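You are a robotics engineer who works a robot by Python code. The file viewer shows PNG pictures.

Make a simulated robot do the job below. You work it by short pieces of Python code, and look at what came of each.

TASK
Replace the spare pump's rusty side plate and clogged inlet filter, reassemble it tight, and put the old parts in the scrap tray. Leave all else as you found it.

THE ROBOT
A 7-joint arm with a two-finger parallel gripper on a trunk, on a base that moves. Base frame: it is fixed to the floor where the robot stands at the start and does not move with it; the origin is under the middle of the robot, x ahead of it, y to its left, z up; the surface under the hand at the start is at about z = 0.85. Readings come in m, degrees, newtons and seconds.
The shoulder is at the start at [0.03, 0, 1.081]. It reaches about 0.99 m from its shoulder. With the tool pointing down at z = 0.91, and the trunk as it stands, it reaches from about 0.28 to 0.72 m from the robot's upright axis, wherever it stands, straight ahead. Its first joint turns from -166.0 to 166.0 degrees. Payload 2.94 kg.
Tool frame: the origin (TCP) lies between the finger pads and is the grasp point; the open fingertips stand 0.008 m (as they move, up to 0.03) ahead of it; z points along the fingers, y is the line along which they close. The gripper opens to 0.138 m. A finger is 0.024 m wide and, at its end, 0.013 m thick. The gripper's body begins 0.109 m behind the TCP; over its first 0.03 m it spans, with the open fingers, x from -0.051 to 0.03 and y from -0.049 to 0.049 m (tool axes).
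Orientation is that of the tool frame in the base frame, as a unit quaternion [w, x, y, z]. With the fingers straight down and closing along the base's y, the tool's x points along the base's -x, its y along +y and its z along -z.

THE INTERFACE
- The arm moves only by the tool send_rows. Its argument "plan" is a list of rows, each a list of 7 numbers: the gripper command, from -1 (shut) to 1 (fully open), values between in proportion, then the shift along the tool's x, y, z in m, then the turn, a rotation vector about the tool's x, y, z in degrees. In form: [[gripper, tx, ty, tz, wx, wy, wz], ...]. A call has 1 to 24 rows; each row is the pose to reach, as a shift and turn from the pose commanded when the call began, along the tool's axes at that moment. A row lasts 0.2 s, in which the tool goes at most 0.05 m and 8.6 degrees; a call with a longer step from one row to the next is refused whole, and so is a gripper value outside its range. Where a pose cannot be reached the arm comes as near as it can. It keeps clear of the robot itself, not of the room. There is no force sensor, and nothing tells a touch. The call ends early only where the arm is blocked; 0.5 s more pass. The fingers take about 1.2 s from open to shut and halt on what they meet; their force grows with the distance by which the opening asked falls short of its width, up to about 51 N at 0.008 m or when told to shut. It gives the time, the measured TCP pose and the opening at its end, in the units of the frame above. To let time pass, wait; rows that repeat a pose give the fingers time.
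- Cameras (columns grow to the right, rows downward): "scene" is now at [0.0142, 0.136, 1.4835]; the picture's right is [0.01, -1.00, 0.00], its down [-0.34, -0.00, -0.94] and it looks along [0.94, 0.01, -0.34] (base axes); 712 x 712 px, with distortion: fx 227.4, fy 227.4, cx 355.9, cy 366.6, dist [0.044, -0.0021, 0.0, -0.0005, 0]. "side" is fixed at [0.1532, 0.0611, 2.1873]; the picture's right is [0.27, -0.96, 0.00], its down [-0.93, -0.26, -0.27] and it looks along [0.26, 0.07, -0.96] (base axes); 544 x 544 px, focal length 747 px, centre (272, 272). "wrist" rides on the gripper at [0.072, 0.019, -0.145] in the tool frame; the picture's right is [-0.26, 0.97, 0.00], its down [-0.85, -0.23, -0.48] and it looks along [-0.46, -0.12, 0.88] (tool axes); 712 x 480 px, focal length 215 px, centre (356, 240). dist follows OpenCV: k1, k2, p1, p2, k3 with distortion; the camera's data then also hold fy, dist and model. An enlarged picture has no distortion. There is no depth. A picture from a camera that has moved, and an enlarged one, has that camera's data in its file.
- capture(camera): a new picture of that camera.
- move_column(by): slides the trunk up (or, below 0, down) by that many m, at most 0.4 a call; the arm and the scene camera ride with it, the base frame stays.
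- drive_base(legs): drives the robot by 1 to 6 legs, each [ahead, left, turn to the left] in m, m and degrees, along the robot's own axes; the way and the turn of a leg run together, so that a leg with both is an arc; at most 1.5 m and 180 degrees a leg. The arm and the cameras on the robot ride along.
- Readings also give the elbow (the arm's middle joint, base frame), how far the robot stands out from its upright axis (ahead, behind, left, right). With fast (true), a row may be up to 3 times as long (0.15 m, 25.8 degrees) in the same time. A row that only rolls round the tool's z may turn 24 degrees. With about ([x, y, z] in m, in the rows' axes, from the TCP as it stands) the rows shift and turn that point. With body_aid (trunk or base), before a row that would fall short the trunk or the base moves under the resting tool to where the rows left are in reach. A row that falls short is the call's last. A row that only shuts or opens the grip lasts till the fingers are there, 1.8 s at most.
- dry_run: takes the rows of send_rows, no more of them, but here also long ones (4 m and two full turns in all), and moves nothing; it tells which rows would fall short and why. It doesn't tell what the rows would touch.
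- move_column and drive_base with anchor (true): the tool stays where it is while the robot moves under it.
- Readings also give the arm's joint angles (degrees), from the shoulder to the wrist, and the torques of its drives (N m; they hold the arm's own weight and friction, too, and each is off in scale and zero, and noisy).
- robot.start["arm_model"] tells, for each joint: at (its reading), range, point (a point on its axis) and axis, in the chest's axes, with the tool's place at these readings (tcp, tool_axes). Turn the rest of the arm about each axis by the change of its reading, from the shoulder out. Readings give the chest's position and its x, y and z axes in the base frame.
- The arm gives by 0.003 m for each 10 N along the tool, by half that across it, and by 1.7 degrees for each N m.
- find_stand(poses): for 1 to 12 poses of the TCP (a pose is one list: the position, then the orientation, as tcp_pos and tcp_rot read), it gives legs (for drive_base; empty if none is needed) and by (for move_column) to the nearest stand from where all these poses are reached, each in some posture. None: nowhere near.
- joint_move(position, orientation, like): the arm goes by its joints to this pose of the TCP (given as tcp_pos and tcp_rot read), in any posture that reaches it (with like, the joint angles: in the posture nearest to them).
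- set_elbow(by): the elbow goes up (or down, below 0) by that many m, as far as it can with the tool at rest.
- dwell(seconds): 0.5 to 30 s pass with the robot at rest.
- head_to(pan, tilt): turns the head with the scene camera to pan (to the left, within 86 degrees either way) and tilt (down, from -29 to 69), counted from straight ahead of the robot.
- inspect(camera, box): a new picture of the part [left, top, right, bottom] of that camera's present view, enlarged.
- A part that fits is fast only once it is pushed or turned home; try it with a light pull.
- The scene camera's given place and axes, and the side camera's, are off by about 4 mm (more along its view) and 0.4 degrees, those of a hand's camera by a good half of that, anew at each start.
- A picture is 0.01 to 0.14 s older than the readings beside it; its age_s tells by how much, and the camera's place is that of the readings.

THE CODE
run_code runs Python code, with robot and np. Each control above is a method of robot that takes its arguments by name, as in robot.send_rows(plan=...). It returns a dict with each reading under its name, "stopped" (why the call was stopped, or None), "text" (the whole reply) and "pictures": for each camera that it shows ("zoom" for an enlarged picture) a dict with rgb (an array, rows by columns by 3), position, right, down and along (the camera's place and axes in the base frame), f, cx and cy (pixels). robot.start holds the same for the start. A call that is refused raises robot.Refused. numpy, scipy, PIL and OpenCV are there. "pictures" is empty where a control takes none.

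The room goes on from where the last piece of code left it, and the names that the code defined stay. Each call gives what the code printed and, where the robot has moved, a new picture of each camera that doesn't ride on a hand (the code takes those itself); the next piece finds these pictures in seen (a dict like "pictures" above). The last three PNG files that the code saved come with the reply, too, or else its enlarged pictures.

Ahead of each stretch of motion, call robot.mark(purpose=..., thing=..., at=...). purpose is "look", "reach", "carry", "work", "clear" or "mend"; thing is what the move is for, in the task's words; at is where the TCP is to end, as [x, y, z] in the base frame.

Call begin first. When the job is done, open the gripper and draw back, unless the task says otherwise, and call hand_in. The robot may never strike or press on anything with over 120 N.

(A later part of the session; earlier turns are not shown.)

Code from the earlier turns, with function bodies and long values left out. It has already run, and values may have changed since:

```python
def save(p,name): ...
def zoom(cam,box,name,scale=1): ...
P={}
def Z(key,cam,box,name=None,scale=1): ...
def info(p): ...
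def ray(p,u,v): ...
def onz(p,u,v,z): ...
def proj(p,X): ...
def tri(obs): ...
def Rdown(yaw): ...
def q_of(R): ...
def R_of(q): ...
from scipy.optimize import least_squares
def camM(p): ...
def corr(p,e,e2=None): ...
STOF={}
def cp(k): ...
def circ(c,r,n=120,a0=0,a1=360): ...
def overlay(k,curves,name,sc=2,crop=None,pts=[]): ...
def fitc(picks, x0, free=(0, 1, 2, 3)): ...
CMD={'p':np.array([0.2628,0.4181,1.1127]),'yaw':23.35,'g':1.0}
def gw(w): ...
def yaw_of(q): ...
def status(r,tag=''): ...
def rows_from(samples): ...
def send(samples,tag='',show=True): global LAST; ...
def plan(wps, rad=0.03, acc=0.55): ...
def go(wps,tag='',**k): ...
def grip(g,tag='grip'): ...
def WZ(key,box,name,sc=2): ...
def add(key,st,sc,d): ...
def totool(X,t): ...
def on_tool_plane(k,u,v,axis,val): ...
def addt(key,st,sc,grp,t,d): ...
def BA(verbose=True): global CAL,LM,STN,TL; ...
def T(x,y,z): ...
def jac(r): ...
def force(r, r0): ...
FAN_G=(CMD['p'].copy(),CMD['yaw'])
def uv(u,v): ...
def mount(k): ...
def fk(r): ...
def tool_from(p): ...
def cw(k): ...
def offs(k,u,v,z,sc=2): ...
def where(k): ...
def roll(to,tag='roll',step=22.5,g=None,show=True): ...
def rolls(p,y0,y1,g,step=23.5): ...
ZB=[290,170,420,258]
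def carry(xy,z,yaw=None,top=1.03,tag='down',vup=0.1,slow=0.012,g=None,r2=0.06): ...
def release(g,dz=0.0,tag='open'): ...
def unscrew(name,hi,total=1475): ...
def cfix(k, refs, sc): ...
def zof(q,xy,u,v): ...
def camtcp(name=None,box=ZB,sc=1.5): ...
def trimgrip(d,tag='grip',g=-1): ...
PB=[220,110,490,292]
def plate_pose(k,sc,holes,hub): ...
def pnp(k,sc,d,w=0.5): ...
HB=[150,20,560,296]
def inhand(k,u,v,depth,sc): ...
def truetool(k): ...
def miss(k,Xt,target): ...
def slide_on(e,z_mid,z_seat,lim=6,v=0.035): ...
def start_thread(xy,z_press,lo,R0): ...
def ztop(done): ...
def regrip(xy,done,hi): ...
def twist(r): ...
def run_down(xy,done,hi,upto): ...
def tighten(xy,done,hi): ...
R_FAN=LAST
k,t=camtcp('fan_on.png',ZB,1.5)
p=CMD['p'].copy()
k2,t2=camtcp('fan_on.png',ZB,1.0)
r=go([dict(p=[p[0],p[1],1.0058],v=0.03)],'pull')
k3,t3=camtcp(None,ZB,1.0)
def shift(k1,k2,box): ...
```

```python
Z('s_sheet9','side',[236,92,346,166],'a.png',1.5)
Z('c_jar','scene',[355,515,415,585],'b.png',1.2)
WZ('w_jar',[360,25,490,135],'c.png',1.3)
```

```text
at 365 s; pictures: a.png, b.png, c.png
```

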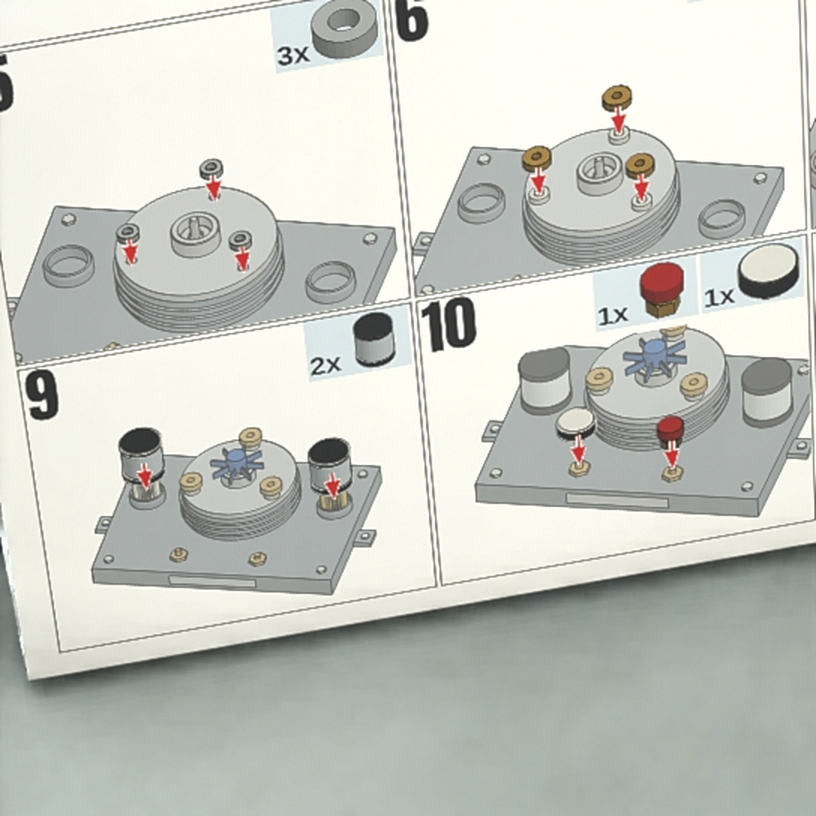

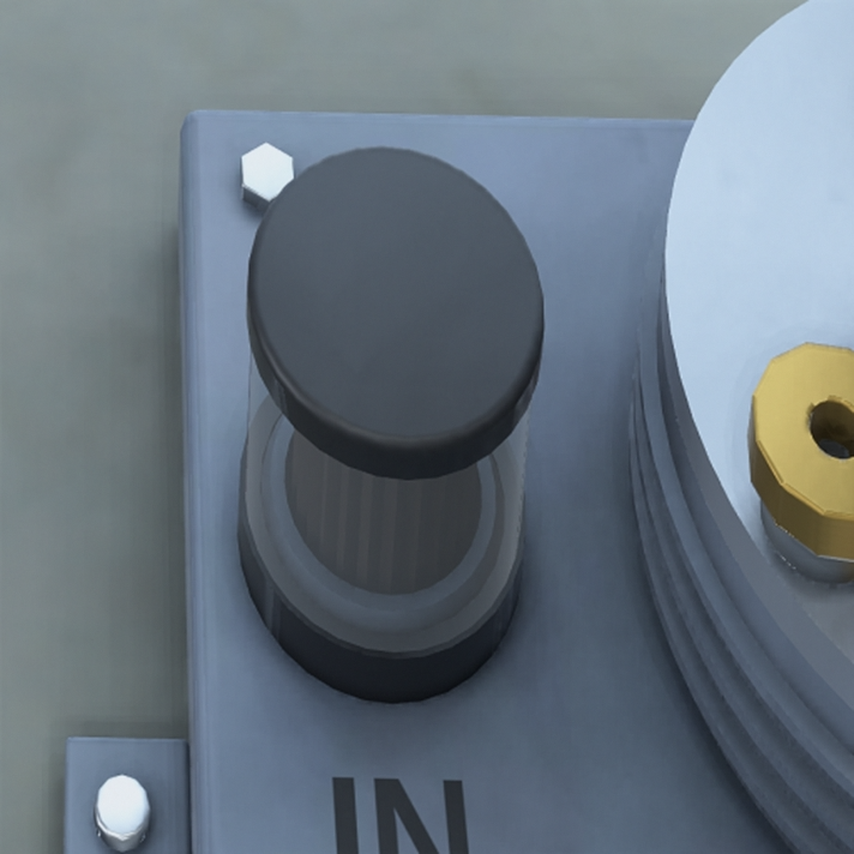

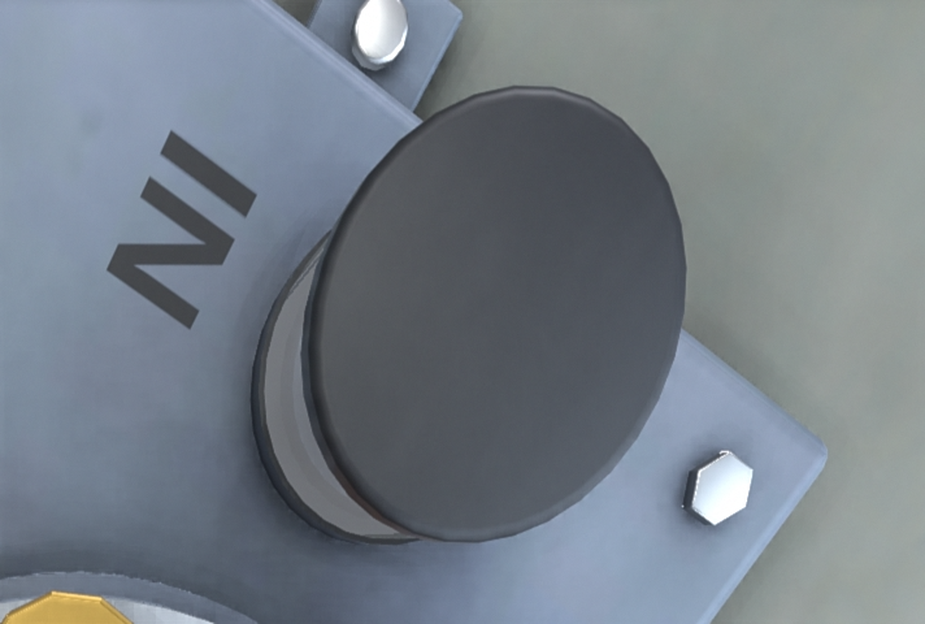

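```python
wt=[(530,87),(600,106),(660,176),(685,270),(669,370),(620,464),(540,524),(460,539),(395,513),(338,440),(317,330),(342,217),(402,137)]
ct=[(385,148),(300,176),(251,270),(268,350),(330,418),(410,440),(490,418),(540,340),(530,245),(470,176)]
cb=[(238,530),(260,615),(320,680),(395,702),(470,675),(515,600)]
STOF['c_jar']='c_jar'; STOF['w_jar']='w_jar'
print('both',fitc([('w_jar',1.3,wt),('c_jar',1.2,ct)],(0.418,0.265,0.947,0.025)))
for z in (0.943,0.947,0.951):
    print(z,'w',fitc([('w_jar',1.3,wt)],(0.418,0.265,z,0.025),(0,1,3)),'c',fitc([('c_jar',1.2,ct)],(0.418,0.265,z,0.025),(0,1,3)))
for z in (0.878,0.882,0.886): print('foot',z,fitc([('c_jar',1.2,cb)],(0.418,0.265,z,0.025),(0,1,3)))
print(LM)
```

```text
both (array([0.4178, 0.2648, 0.9488, 0.0247]), np.float64(0.99))
0.943 w (array([0.4183, 0.2668, 0.943 , 0.0254]), np.float64(0.75)) c (array([0.4215, 0.2654, 0.943 , 0.0249]), np.float64(0.56))
0.947 w (array([0.418 , 0.2656, 0.947 , 0.0249]), np.float64(0.73)) c (array([0.4189, 0.2647, 0.947 , 0.0247]), np.float64(0.56))
0.951 w (array([0.4177, 0.2644, 0.951 , 0.0244]), np.float64(0.72)) c (array([0.4163, 0.2641, 0.951 , 0.0245]), np.float64(0.55))
foot 0.878 (array([0.4205, 0.2654, 0.878 , 0.0253]), np.float64(0.03))
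foot 0.882 (array([0.4182, 0.2648, 0.882 , 0.0251]), np.float64(0.03))
foot 0.886 (array([0.4159, 0.2643, 0.886 , 0.025 ]), np.float64(0.03))
{'A': array([0.41784593, 0.1909476 , 0.96093235]), 'B': array([0.4569951 , 0.09851671, 0.96105813]), 'C': array([0.51757194, 0.1785323 , 0.96100036]), 'F': array([0.46441751, 0.15623748, 0.98445151]), 'G': array([0.34805535, 0.16111681, 0.916445  ]), 'S': array([0.46451468, 0.15616881, 0.97073805]), 'bBL': array([0.469743  , 0.30485824, 0.8856185 ]), 'bBR': array([0.5750989 , 0.05611598, 0.88560699]), 'bFL': array([0.30293075, 0.23438994, 0.88559719]), 'bFR': array([ 0.40814734, -0.01425751,  0.88551923]), 'n1': array([0.38693879, 0.44980518, 0.85971664]), 'n2': array([0.32531914, 0.37025836, 0.8597325 ]), 'n3': array([0.28734592, 0.46320733, 0.85971352]), 'nH': array([0.33295274, 0.42779911, 0.87941731]), 'sA': array([0.41802984, 0.1911032 , 0.95254273]), 'sB': array([0.45695952, 0.09825956, 0.9524999 ]), 'sC': array([0.51787615, 0.17860883, 0.9524335 ]), 'tL': array([0.37274238, 0.29547342, 0.86084663])}
at 365 s; pictures: none, as the robot has not moved
```

```python
JAR=np.array([0.418,0.2648]); LM['J']=np.array([0.418,0.2648,0.9485])
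robot.mark(purpose='clear',thing='fan',at=[p[0],p[1],1.03])
release(gw(0.042),dz=-0.002)
robot.mark(purpose='reach',thing='inlet filter jar',at=[*JAR,0.9635])
p0=CMD['p'].copy()
r=go([dict(p=[p0[0],p0[1],1.038],r=0.018,v=0.15),dict(p=[*JAR,1.025],yaw=-115,g=gw(0.066),r=0.03),dict(p=[*JAR,0.975],r=0.005),dict(p=[*JAR,0.9635],v=0.05)],'to jar')
k,t=camtcp('a.png',PB,1.5); K_J0=k
```

```text
[open] t=365.7 tcp=[0.4651 0.155  1.0048] err_mm=[-0.  -1.3  1. ] yaw=-22.0 rot_err=[-0.16 -0.2  -0.37] w=0.0426 stop=None
    q=[5.1, -0.9, -1.7, 124.5, -0.3, 56.2, 38.9] tau=[-0.08, -8.04, -0.17, -6.77, 0.07, 0.03, -0.05] chest=[0.1112, 0.0484, 1.0811]
[to jar] t=369.4 tcp=[0.4168 0.2633 0.9641] err_mm=[-1.2 -1.5  0.6] yaw=-115.0 rot_err=[-0.32  0.07 -0.16] w=0.0661 stop=None
    q=[-1.8, 3.9, 11.6, 126.8, -1.3, 49.5, 152.6] tau=[-0.22, -8.79, 0.32, -6.15, 0.14, -0.18, -0.06] chest=[0.1111, 0.0484, 1.0811]
   cam tcp [0.4171 0.2637 0.9653] -cmd mm [-0.9 -1.1  1.8] tilt [-0.41  0.06 -0.13]
at 369 s; pictures: scene, side, a.png
```

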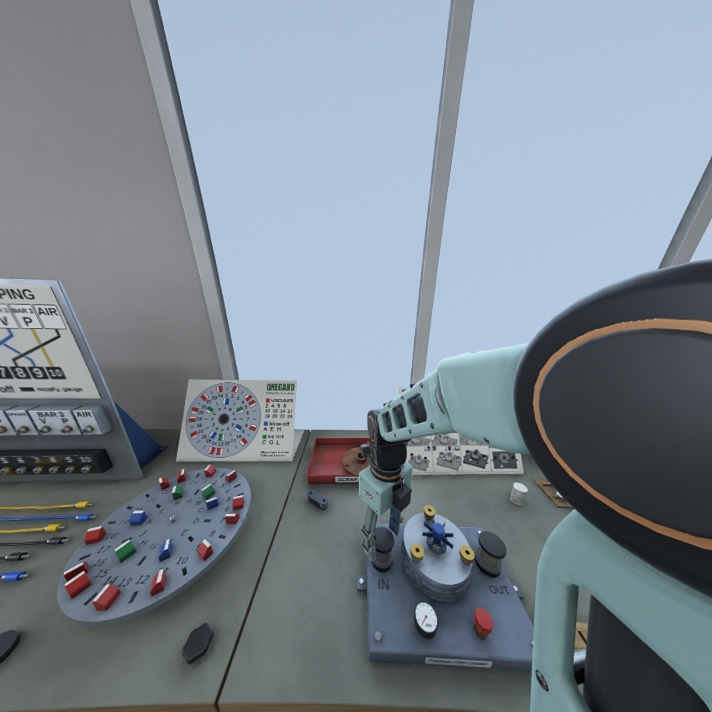

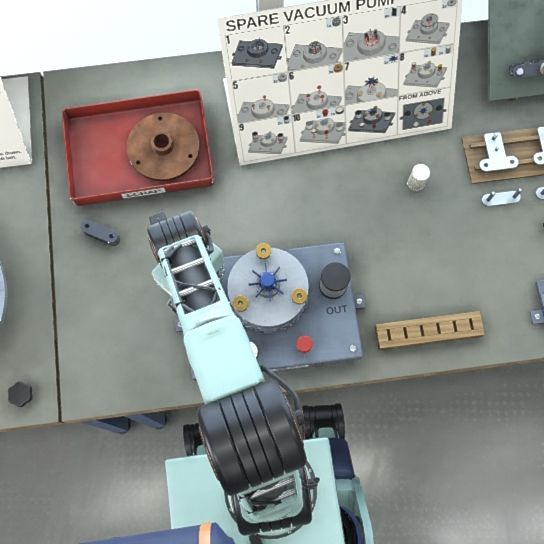

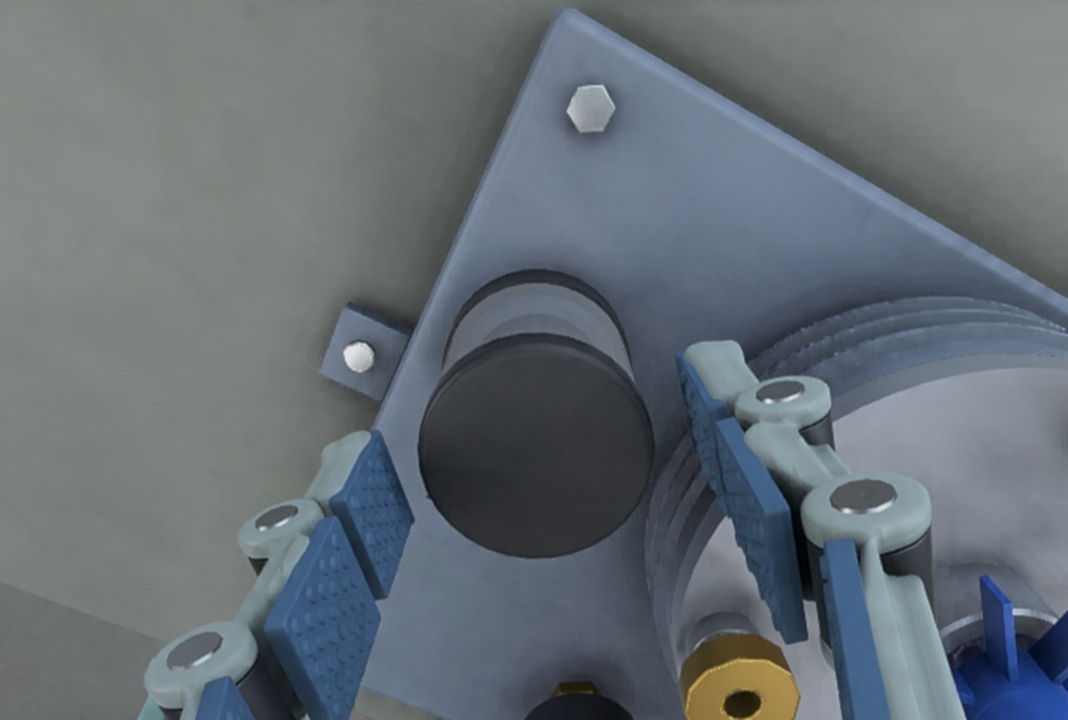

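```python
jt=[(419,452),(432,510),(475,548),(535,558),(595,545),(640,505),(654,450),(640,398),(597,357),(535,342),(475,357),(433,397)]
def circ_tool(k,pts,sc,depth):
    X=[]
    q=cw(k); t=tool_from(P[k])
    for u,v in pts:
        o,d=ray(q,u/sc,v/sc); o=totool(o,t); d=R_of(t[1]).inv().apply(d); X.append(o+d*(depth-o[2])/d[2])
    X=np.array(X); s=least_squares(lambda x:np.linalg.norm(X[:,:2]-x[:2],axis=1)-x[2],[0,0,0.02]); 
    print('   depth',depth,'tool xy,r mm',(s.x*1e3).round(1),'res',(np.abs(s.fun).max()*1e3).round(2)); return np.array([s.x[0],s.x[1],depth]),s.x[2]
for d in (0.014,0.0165,0.019): X,_=circ_tool(K_J0,jt,1.5,d)
X,_=circ_tool(K_J0,jt,1.5,0.0165)
dJ=Rdown(CMD['yaw']).apply(X); print(dJ)
pnp(K_J0,1.5,{'bBL':(591,107),'tL':(358,357),'A':(741,703)}); print(truetool(K_J0)[0])
```

```text
depth 0.014 tool xy,r mm [ 2.2 -0.2 25. ] res 0.66
   depth 0.0165 tool xy,r mm [ 1.1 -0.5 25.3] res 0.67
   depth 0.019 tool xy,r mm [ 0.  -0.8 25.7] res 0.68
   depth 0.0165 tool xy,r mm [ 1.1 -0.5 25.3] res 0.67
[-3.13587502e-06  1.23181548e-03 -1.65000000e-02]
   pnp [ 0.8 -0.8  0.1] res 0.88
[0.41823036 0.26377304 0.96475542]
at 369 s; pictures: none, as the robot has not moved
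```

```python
robot.mark(purpose='reach',thing='inlet filter jar',at=[0.418,0.2658,0.9635])
r=trimgrip([0.0,0.001]); R_J=r; JG=CMD['p'].copy()
k,t=camtcp(None,PB,1.0); K_J1=k; print(t)
robot.mark(purpose='work',thing='inlet filter jar',at=list(JG+[0,0,0.007]))
r=go([dict(p=JG+[0,0,0.007],v=0.02)],'pull'); force(r,R_J)
k,t=camtcp('a.png',PB,1.0); K_J2=k
```

```text
[grip] t=370.5 tcp=[0.4183 0.2656 0.9639] err_mm=[ 0.3 -0.2  0.4] yaw=-115.0 rot_err=[-0.25 -0.03 -0.32] w=0.0503 stop=None
    q=[-1.9, 4.0, 11.7, 126.6, -1.3, 49.6, 152.9] tau=[-0.2, -8.27, -0.1, -6.54, 0.07, 0.05, -0.04] chest=[0.1112, 0.0484, 1.0811]
   cam tcp [0.4188 0.2656 0.9647] -cmd mm [ 0.8 -0.2  1.2] tilt [-0.24 -0.03 -0.18]
[0.41875525 0.26562128 0.96471186]
[pull] t=371.4 tcp=[0.418  0.2658 0.9695] err_mm=[ 0.  0. -1.] yaw=-115.0 rot_err=[-0.32  0.07 -0.32] w=0.0503 stop=None
    q=[-1.9, 3.4, 11.6, 126.2, -1.1, 50.7, 152.7] tau=[-0.13, -8.39, -0.2, -6.89, -0.02, -0.03, -0.01] chest=[0.1113, 0.0485, 1.0811]
    F [0.5 0.1 0.4] M [-0.07  0.   -0.03]
   cam tcp [0.4185 0.2644 0.9716] -cmd mm [ 0.5 -1.4  1.1] tilt [-0.29  0.01 -0.22]
at 371 s; pictures: scene, side, a.png
```

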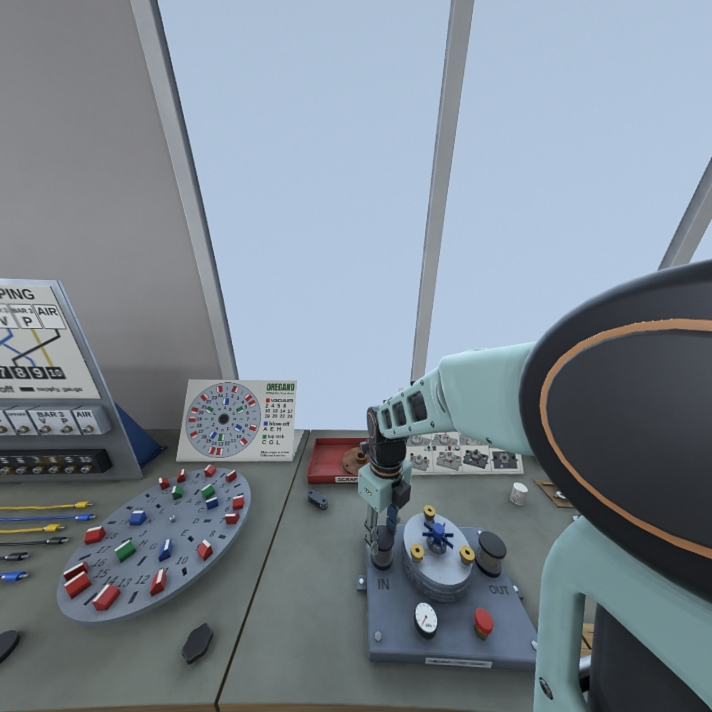

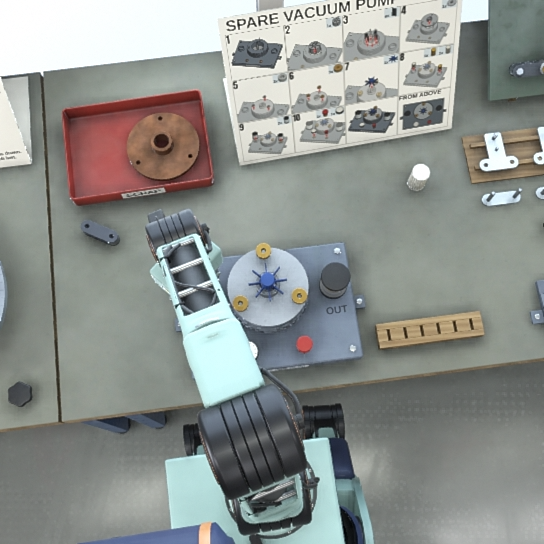

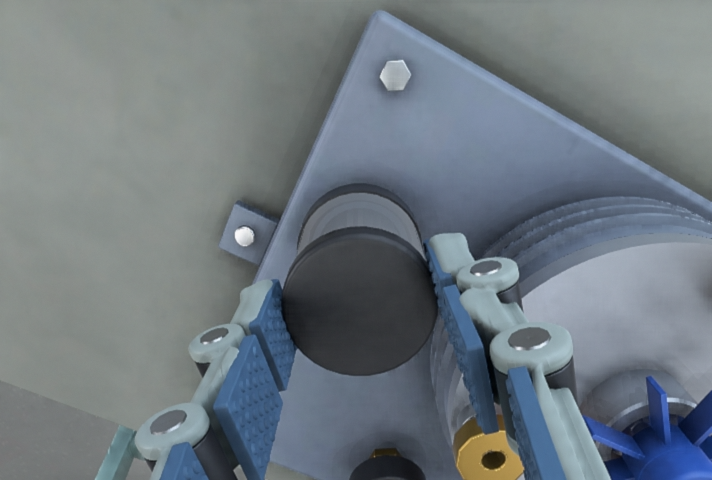

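```python
for nm,b in dict(capback=(300,340,420,385),foot=(310,178,410,215),bolt=(375,55,415,95)).items(): print(nm,shift(K_J1,K_J2,b))
Z('c_jar2','scene',[355,515,415,585],'b.png',1.0)
JP=uv(0.52,0.20); print(JP)
```

```text
capback (0.03, 0.01, 0.998)
foot (0.01, -0.1, 0.979)
bolt (-0.17, -1.72, 0.961)
[0.40139398 0.38637142]
at 371 s; pictures: b.png
```

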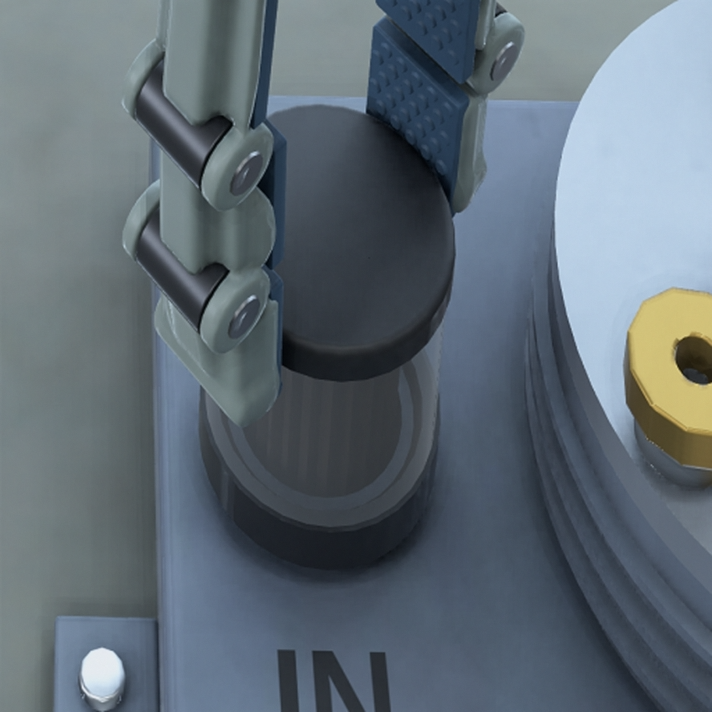

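```python
robot.mark(purpose='carry',thing='inlet filter jar',at=[*JP,0.9325])
p0=CMD['p'].copy()
wps=[dict(p=[p0[0],p0[1],1.05],v=0.12,r=0.018),dict(p=[*JP,1.035],yaw=-67,r=0.04),dict(p=[*JP,0.945],r=0.005),dict(p=[*JP,0.9328],v=0.035)]
S=plan(wps); print(len(S)); 
for s in S[:9]: print(s[0].round(4),round(s[1],1))
r=send(S,'jar down'); force(r,R_J)
Z('c_sock','scene',[355,515,415,585],'b.png',1.2)
Z('s_sock','side',[165,260,245,340],'c.png',1.2)
k,t=camtcp('a.png',HB,1.2); K_JP=k
```

```text
13
[0.418  0.2658 0.9868] -115.0
[0.418  0.2658 1.0104] -115.0
[0.418  0.2658 1.034 ] -115.0
[0.4163 0.2781 1.0485] -110.1
[0.4136 0.2978 1.046 ] -102.2
[0.4109 0.3176 1.0436] -94.4
[0.4081 0.3374 1.0411] -86.5
[0.4054 0.3572 1.0386] -78.6
[0.4027 0.3769 1.0333] -70.8
[jar down] t=374.3 tcp=[0.4019 0.3868 0.9318] err_mm=[ 0.5  0.4 -1. ] yaw=-67.0 rot_err=[0.06 0.1  0.  ] w=0.0503 stop=None
    q=[-9.7, 17.9, 21.0, 115.4, -8.3, 48.2, 125.5] tau=[0.21, -12.27, 0.9, -6.31, 0.13, 0.0, -0.05] chest=[0.111, 0.0483, 1.0811]
    F [-3.2 -2.8  6.2] M [ 0.75 -0.72  0.01]
   cam tcp [0.4029 0.3868 0.9324] -cmd mm [ 1.5  0.4 -0.4] tilt [-0.01  0.19  0.12]
at 374 s; pictures: scene, side, b.png, c.png, a.png
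```

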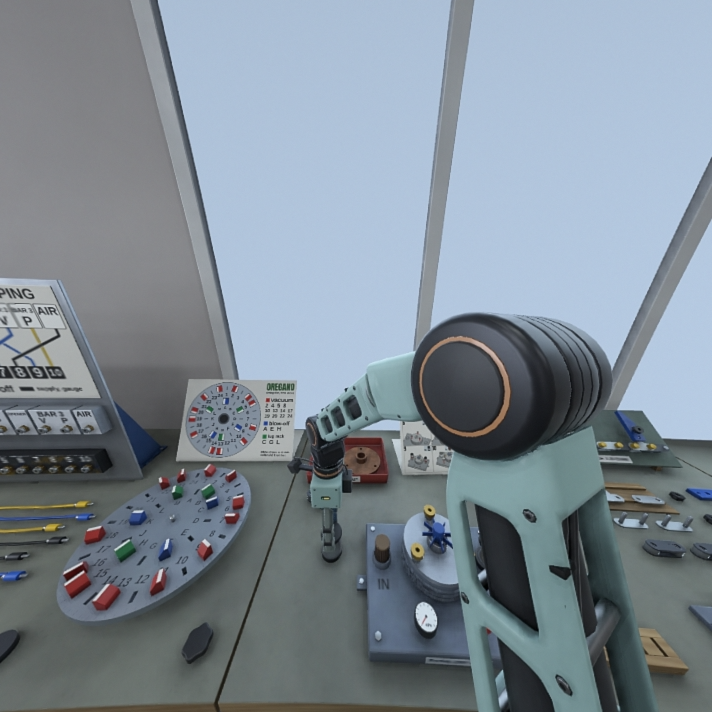

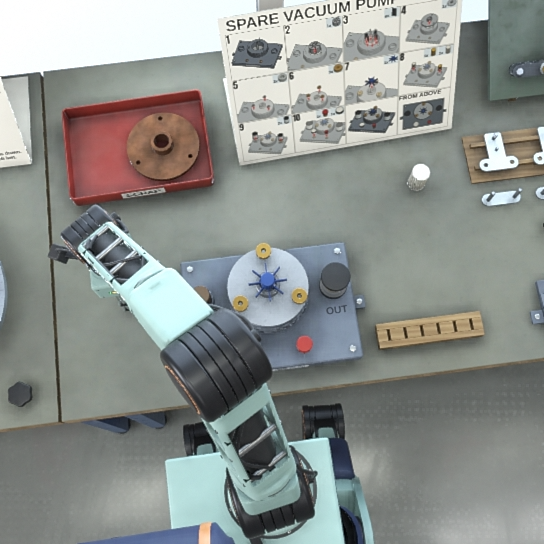

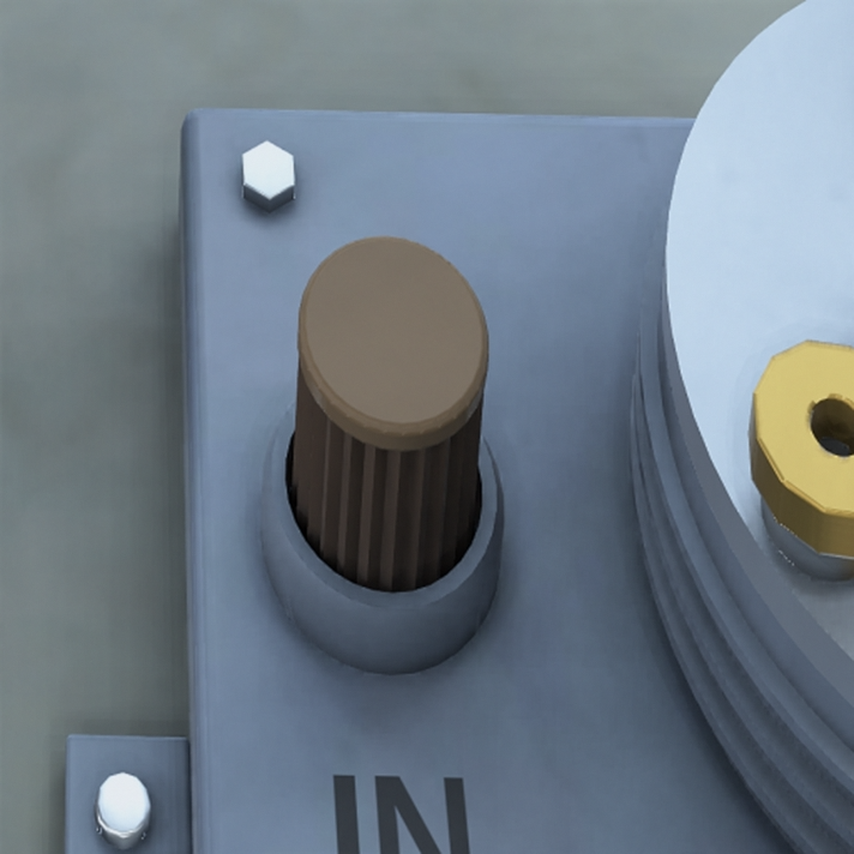

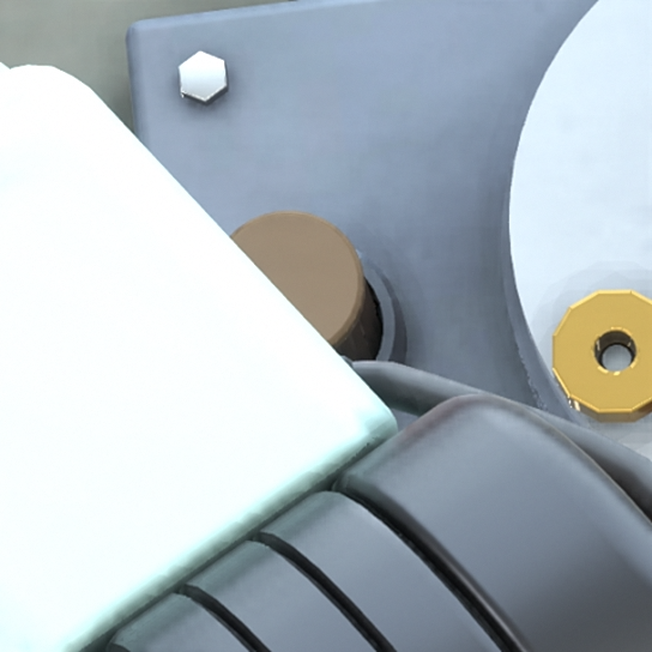

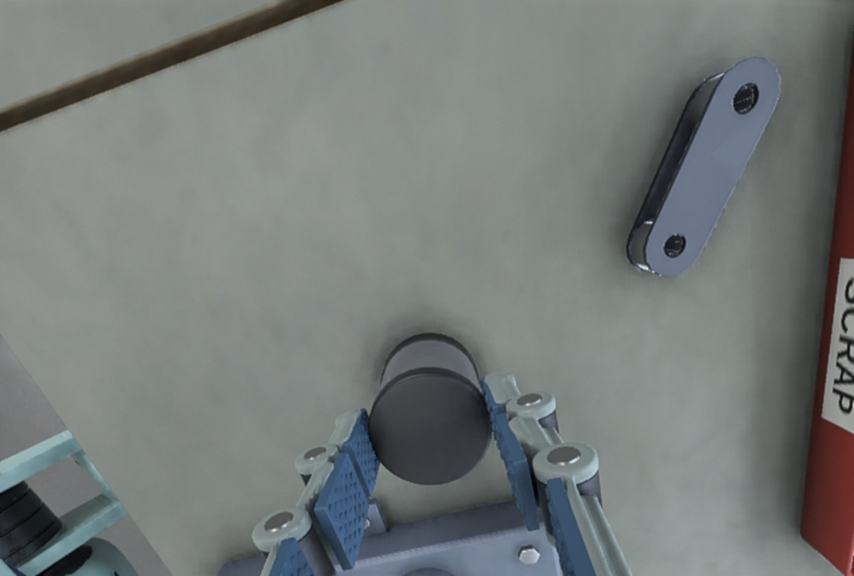

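```python
STOF['c_sock']='c_sock'; STOF['s_sock']='s'
ft=[(385,237),(330,255),(301,320),(317,385),(365,418),(410,424),(460,406),(487,345),(470,280),(430,246)]
st=[(233,234),(260,215),(290,211),(325,221),(352,247),(364,280),(358,312),(335,338)]
print('filter top both',fitc([('c_sock',1.2,ft),('s_sock',1.2,st)],(0.418,0.265,0.935,0.016)))
for z in (0.93,0.934,0.938): print(z,fitc([('c_sock',1.2,ft)],(0.418,0.265,z,0.016),(0,1,3)))
ci=[(286,480),(297,525),(335,572),(390,592),(440,578),(475,535),(483,490)]
cf=[(265,570),(290,630),(335,664),(390,674),(445,658),(488,612)]
for z in (0.894,0.898,0.902): print('collar inner',z,fitc([('c_sock',1.2,ci)],(0.418,0.265,z,0.017),(0,1,3)))
print('collar foot',fitc([('c_sock',1.2,cf)],(0.418,0.265,0.882,0.02),(0,1,3)))
Z('c_jp','scene',[305,520,360,575],'b.png',1.0)
Z('s_filt2','side',[395,152,445,202],'c.png',1.2)
```

```text
filter top both (array([0.4183, 0.2647, 0.9371, 0.016 ]), np.float64(0.84))
0.93 (array([0.4228, 0.2659, 0.93  , 0.0162]), np.float64(0.83))
0.934 (array([0.4203, 0.2653, 0.934 , 0.0161]), np.float64(0.83))
0.938 (array([0.4177, 0.2646, 0.938 , 0.016 ]), np.float64(0.82))
collar inner 0.894 (array([0.4202, 0.2652, 0.894 , 0.0176]), np.float64(0.11))
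collar inner 0.898 (array([0.4178, 0.2646, 0.898 , 0.0174]), np.float64(0.11))
collar inner 0.902 (array([0.4154, 0.264 , 0.902 , 0.0173]), np.float64(0.11))
collar foot (array([0.4179, 0.2652, 0.882 , 0.0215]), np.float64(0.6))
at 374 s; pictures: b.png, c.png
```

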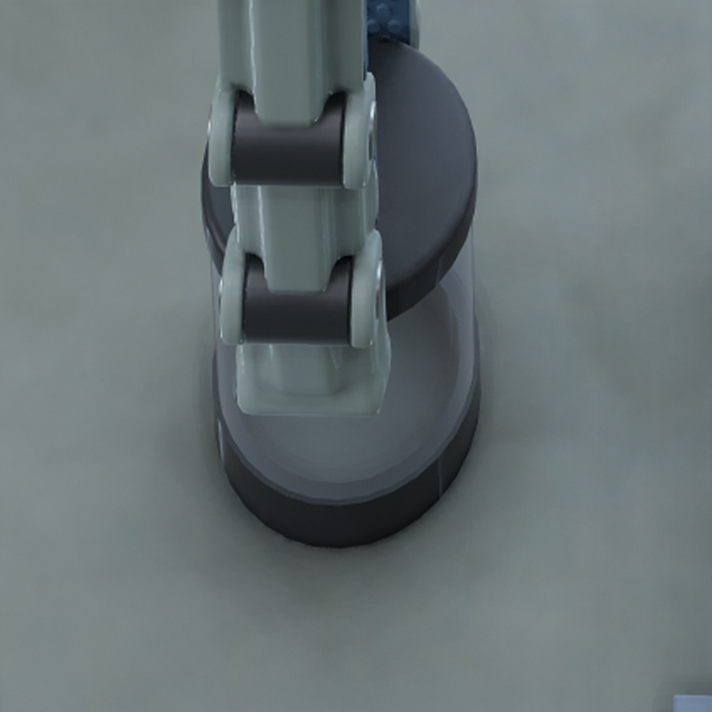

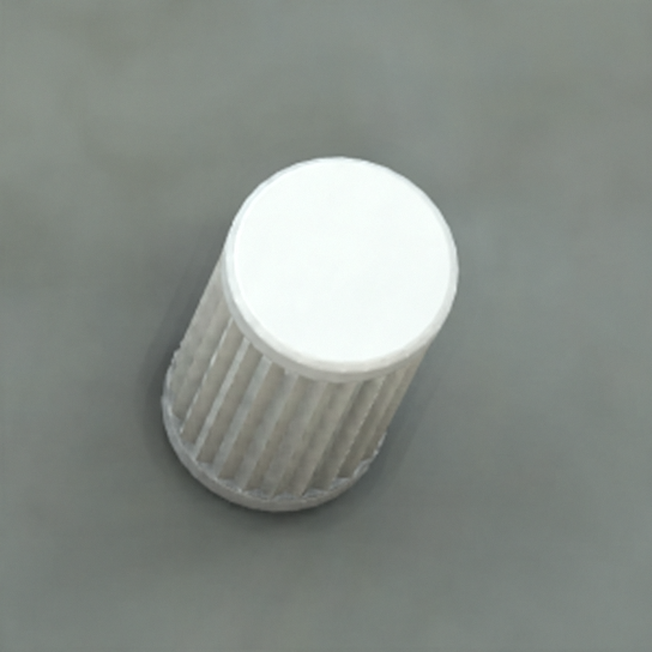

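```python
STOF['c_jp']='c_jp'; STOF['s_filt2']='s'
jf=[(228,480),(275,530),(335,547),(400,530),(455,480),(479,410)]
jt2=[(385,38),(430,58),(465,100),(478,160),(462,222),(425,265),(390,280)]
print('top',fitc([('c_jp',1.0,jt2)],(0.402,0.3868,0.9165,0.0248),(0,1)))
for z in (0.849,0.851,0.853): print(z,fitc([('c_jp',1.0,jf)],(0.402,0.3868,z,0.025),(0,1)))
nt=[(340,156),(285,170),(242,210),(227,260),(243,318),(290,357),(340,367),(400,350),(445,310),(458,265),(440,205),(395,168)]
nb=[(162,400),(172,450),(205,488),(245,507),(290,511),(335,497),(372,465)]
print('bottom',fitc([('s_filt2',1.2,nb)],(0.765,-0.056,0.8512,0.016),(0,1,3)))
for z in (0.902,0.906,0.91): print(z,fitc([('s_filt2',1.2,nt)],(0.765,-0.056,z,0.016),(0,1,3)))
TD=uv(0.775,0.255); print(TD)
```

```text
top (array([0.4025, 0.3862, 0.9165, 0.0248]), np.float64(1.25))
0.849 (array([0.4026, 0.3871, 0.849 , 0.025 ]), np.float64(0.46))
0.851 (array([0.4016, 0.3865, 0.851 , 0.025 ]), np.float64(0.41))
0.853 (array([0.4006, 0.3859, 0.853 , 0.025 ]), np.float64(0.36))
bottom (array([ 0.7586, -0.0571,  0.8512,  0.0166]), np.float64(0.16))
0.902 (array([ 0.76  , -0.0571,  0.902 ,  0.0163]), np.float64(0.79))
0.906 (array([ 0.7581, -0.0568,  0.906 ,  0.0163]), np.float64(0.79))
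0.91 (array([ 0.7562, -0.0564,  0.91  ,  0.0162]), np.float64(0.79))
[0.61497289 0.53615141]
at 374 s; pictures: none, as the robot has not moved
```

```python
JPG=(CMD['p'].copy(),CMD['yaw'])
robot.mark(purpose='clear',thing='inlet filter jar',at=[*JP,0.99])
release(gw(0.066))
k,t=camtcp(None,PB,1.0); K_JREL=k
robot.mark(purpose='reach',thing='clogged inlet filter',at=[0.418,0.2652,0.950])
p0=CMD['p'].copy()
r=go([dict(p=[p0[0],p0[1],0.998],r=0.03,v=0.18),dict(p=[0.418,0.2652,0.998],g=gw(0.05),r=0.02),dict(p=[0.418,0.2652,0.961],r=0.004),dict(p=[0.418,0.2652,0.950],v=0.05)],'to filter')
k,t=camtcp('a.png',PB,1.5); K_F0=k
```

```text
[open] t=374.8 tcp=[0.402  0.3868 0.9319] err_mm=[ 0.6  0.4 -0.9] yaw=-67.0 rot_err=[0.06 0.1  0.  ] w=0.0657 stop=None
    q=[-9.8, 17.9, 20.9, 115.4, -8.3, 48.2, 125.5] tau=[-0.07, -11.69, 0.65, -6.29, 0.03, 0.03, 0.04] chest=[0.111, 0.0482, 1.0811]
   cam tcp [0.4029 0.3867 0.9324] -cmd mm [ 1.5  0.4 -0.4] tilt [0.01 0.18 0.13]
[to filter] t=376.6 tcp=[0.4184 0.2643 0.9502] err_mm=[ 0.4 -0.9  0.2] yaw=-67.0 rot_err=[-0.25  0.03  0.  ] w=0.0497 stop=None
    q=[1.3, 5.3, 14.9, 127.8, -1.9, 47.2, 104.9] tau=[-0.66, -9.01, -0.01, -6.18, -0.06, -0.12, 0.05] chest=[0.1111, 0.0483, 1.0811]
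   cam tcp [0.419  0.2642 0.9512] -cmd mm [ 1.  -1.   1.2] tilt [-0.14  0.17  0.13]
at 377 s; pictures: scene, side, a.png
```

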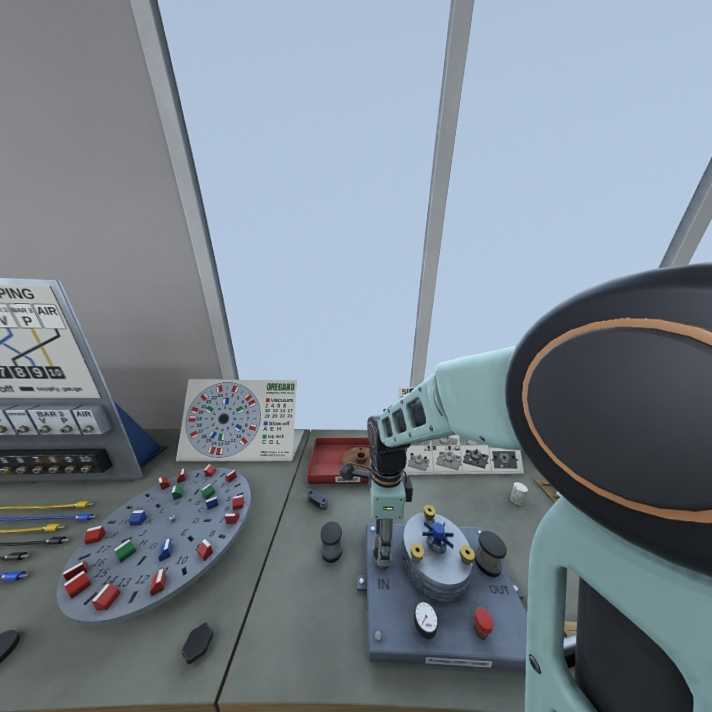

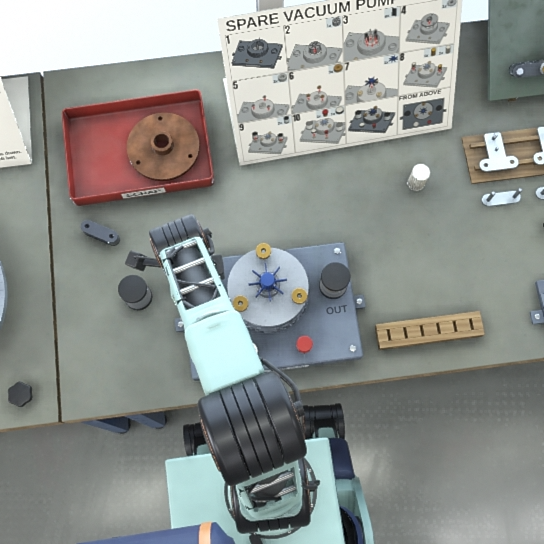

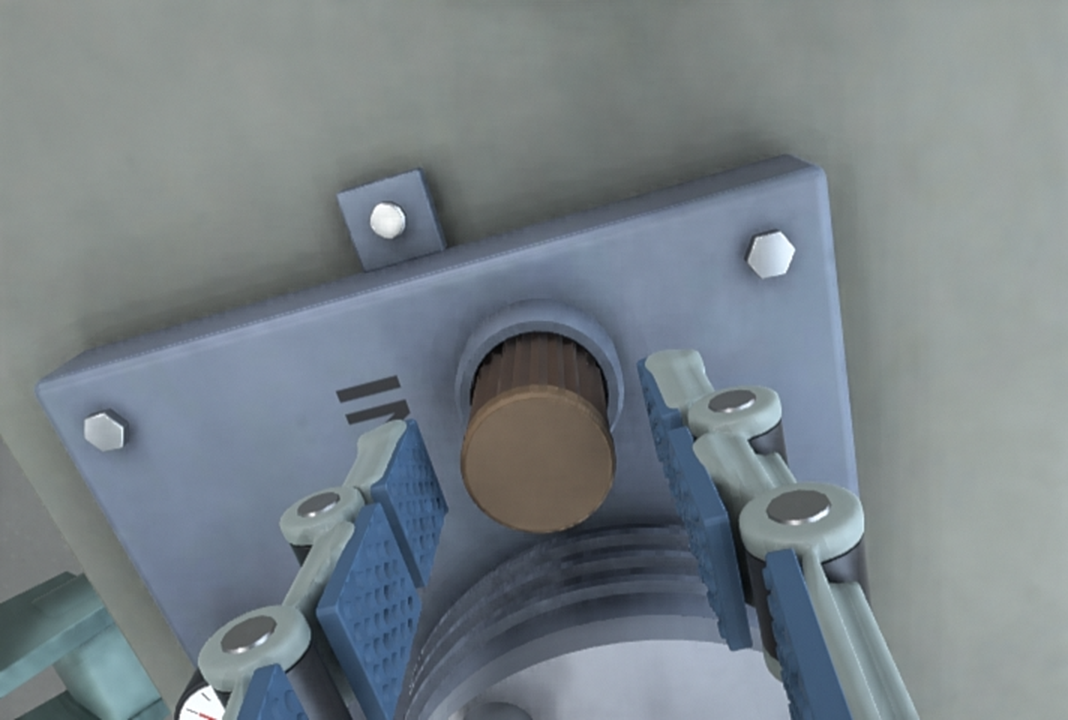

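```python
pnp(K_F0,1.5,{'bBL':(771,254),'tL':(387.5,219.5),'bFL':(104,431)}); tt=truetool(K_F0)[0]; print(tt)
f0=[(461,465),(472,500),(500,524),(538,532),(578,522),(605,497),(615,462),(605,425),(575,400),(538,391),(500,401),(471,428)]
X,_=circ_tool(K_F0,f0,1.5,tt[2]-0.9372); dF=Rdown(-67).apply(X); print(dF)
c0=[(471,400),(475,375),(490,350),(515,335),(541,331),(570,339),(593,357),(607,385)]
print('collar',fitc([(K_F0,1.5,c0),('c_sock',1.2,ci)],(0.418,0.265,0.898,0.0174)))
print('filter',fitc([(K_F0,1.5,f0),('c_sock',1.2,ft)],(0.418,0.265,0.937,0.016)))
```

```text
pnp [-0.3 -0.2  0.4] res 0.13
[0.41863309 0.26413927 0.95069593]
   depth 0.013495928090447196 tool xy,r mm [ 0.9  0.  16.2] res 0.18
[-0.00032796  0.00080563 -0.01349593]
collar (array([0.4182, 0.2645, 0.897 , 0.0172]), np.float64(0.31))
filter (array([0.4183, 0.2648, 0.9371, 0.0161]), np.float64(0.7))
at 377 s; pictures: none, as the robot has not moved
```

```python
LM['SK']=np.array([0.4182,0.2647,0.8975])
robot.mark(purpose='reach',thing='clogged inlet filter',at=[0.4177,0.266,0.950])
r=trimgrip(dF[:2]); R_F=r; FG=CMD['p'].copy()
k,t=camtcp(None,PB,1.0); K_F1=k
robot.mark(purpose='work',thing='clogged inlet filter',at=list(FG+[0,0,0.007]))
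r=go([dict(p=FG+[0,0,0.007],v=0.02)],'pull'); F=force(r,R_F)
k,t2=camtcp(None,PB,1.0); K_F2=k
sh=shift(K_F1,K_F2,(315,300,400,360)); print(sh,t2-t)
if (t2-t)[2]>0.005 and abs(sh[1])<0.7:
    p0=CMD['p'].copy()
    S=plan([dict(p=[p0[0],p0[1],1.008],v=0.12,r=0.022),dict(p=[*TD,1.0],r=0.04),dict(p=[*TD,0.936],r=0.005),dict(p=[*TD,0.924],v=0.035)])
    d=robot.dry_run(plan=rows_from(S)); print(len(S),d['text'][:400])
```

```text
[grip] t=377.4 tcp=[0.4182 0.2659 0.9505] err_mm=[ 0.5 -0.1  0.5] yaw=-67.0 rot_err=[-0.16 -0.03  0.1 ] w=0.0327 stop=None
    q=[1.2, 5.3, 15.0, 127.8, -2.0, 47.2, 105.2] tau=[-0.27, -8.65, 0.0, -6.13, 0.04, 0.02, 0.04] chest=[0.111, 0.0482, 1.0811]
   cam tcp [0.4178 0.2657 0.9507] -cmd mm [ 0.1 -0.3  0.7] tilt [-0.1   0.01  0.13]
[pull] t=378.3 tcp=[0.4173 0.2647 0.9575] err_mm=[-0.4 -1.3  0.5] yaw=-67.0 rot_err=[-0.16 -0.03  0.  ] w=0.0327 stop=None
    q=[1.2, 4.6, 15.0, 127.4, -1.7, 48.3, 105.0] tau=[-0.29, -7.94, -0.08, -6.65, 0.01, 0.09, -0.03] chest=[0.111, 0.0482, 1.0811]
    F [ 1.2  0.6 -0.1] M [-0.15  0.35  0.07]
   cam tcp [0.4183 0.2645 0.9581] -cmd mm [ 0.6 -1.5  1.1] tilt [-0.09  0.09  0.11]
(0.0, 0.01, 0.933) [ 0.00047729 -0.00117517  0.00737094]
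13 every row is in reach
at 378 s; pictures: scene, side, 455_zoom.png, 457_zoom.png
```

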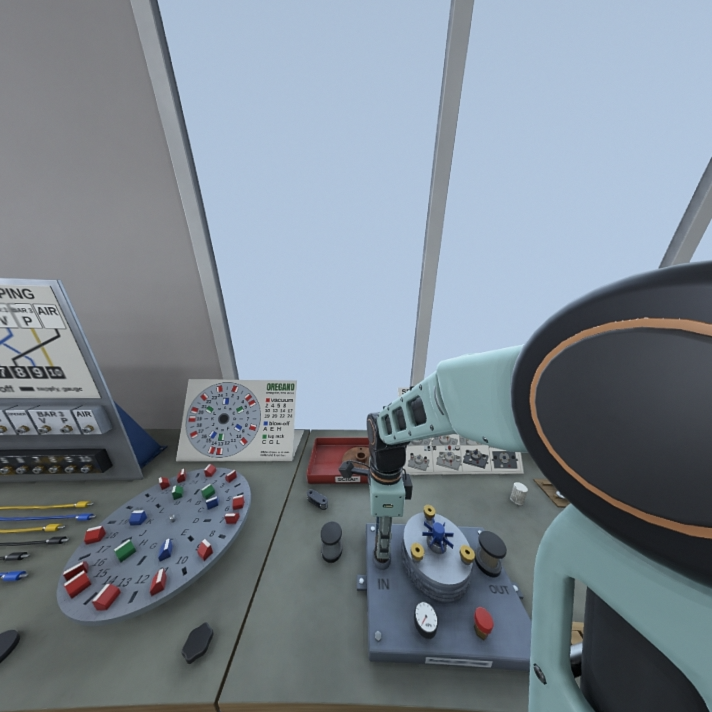

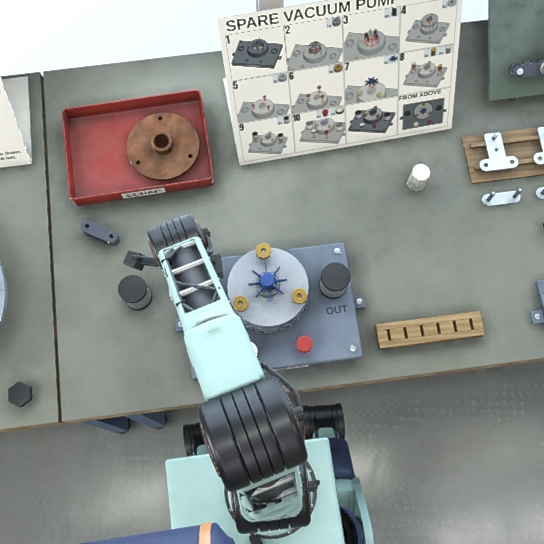

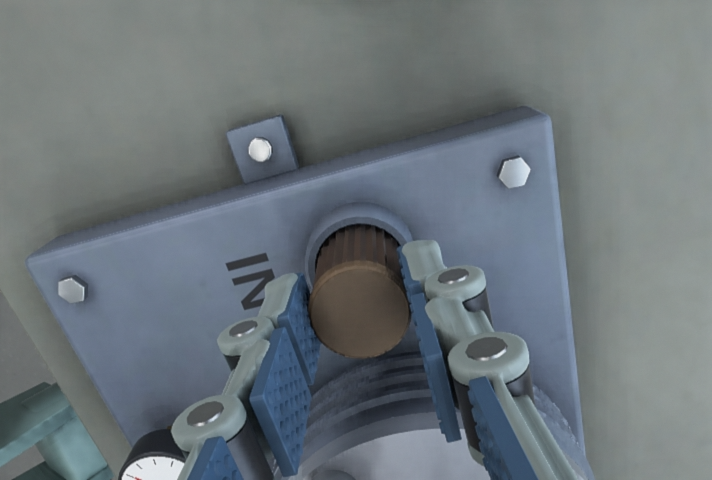

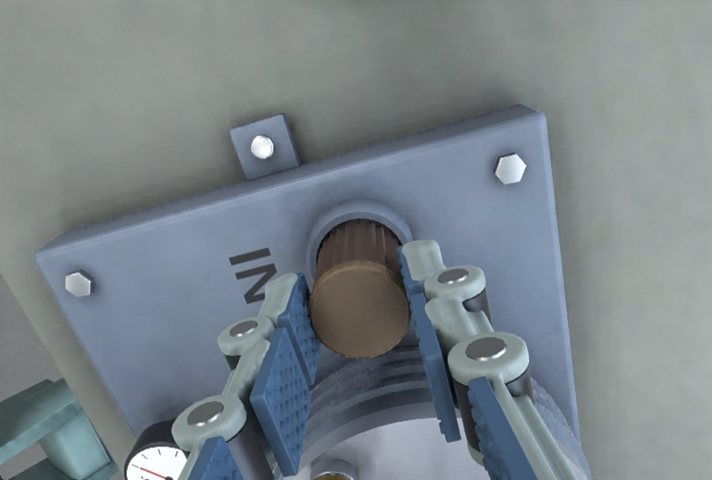

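```python
robot.mark(purpose='carry',thing='clogged inlet filter',at=[*TD,0.924])
r=send(S,'in tray')
Z('c_sock2','scene',[360,530,405,575],'b.png',1.0)
Z('c_tray','scene',[300,425,360,485],'c.png',1.0)
k,t=camtcp('a.png',PB,1.0); K_T=k
```

```text
[in tray] t=381.4 tcp=[0.6158 0.5357 0.9245] err_mm=[ 0.8 -0.5  0.5] yaw=-67.0 rot_err=[-0.16 -0.03  0.  ] w=0.0327 stop=None
    q=[-16.4, 58.7, 14.0, 45.0, -12.3, 77.4, 116.7] tau=[-0.33, -22.08, 1.27, -7.43, 0.08, 0.04, -0.04] chest=[0.1111, 0.0493, 1.0813]
   cam tcp [0.6163 0.5343 0.924 ] -cmd mm [ 1.4 -1.9 -0. ] tilt [-0.05  0.02  0.02]
at 381 s; pictures: scene, side, b.png, c.png, a.png
```

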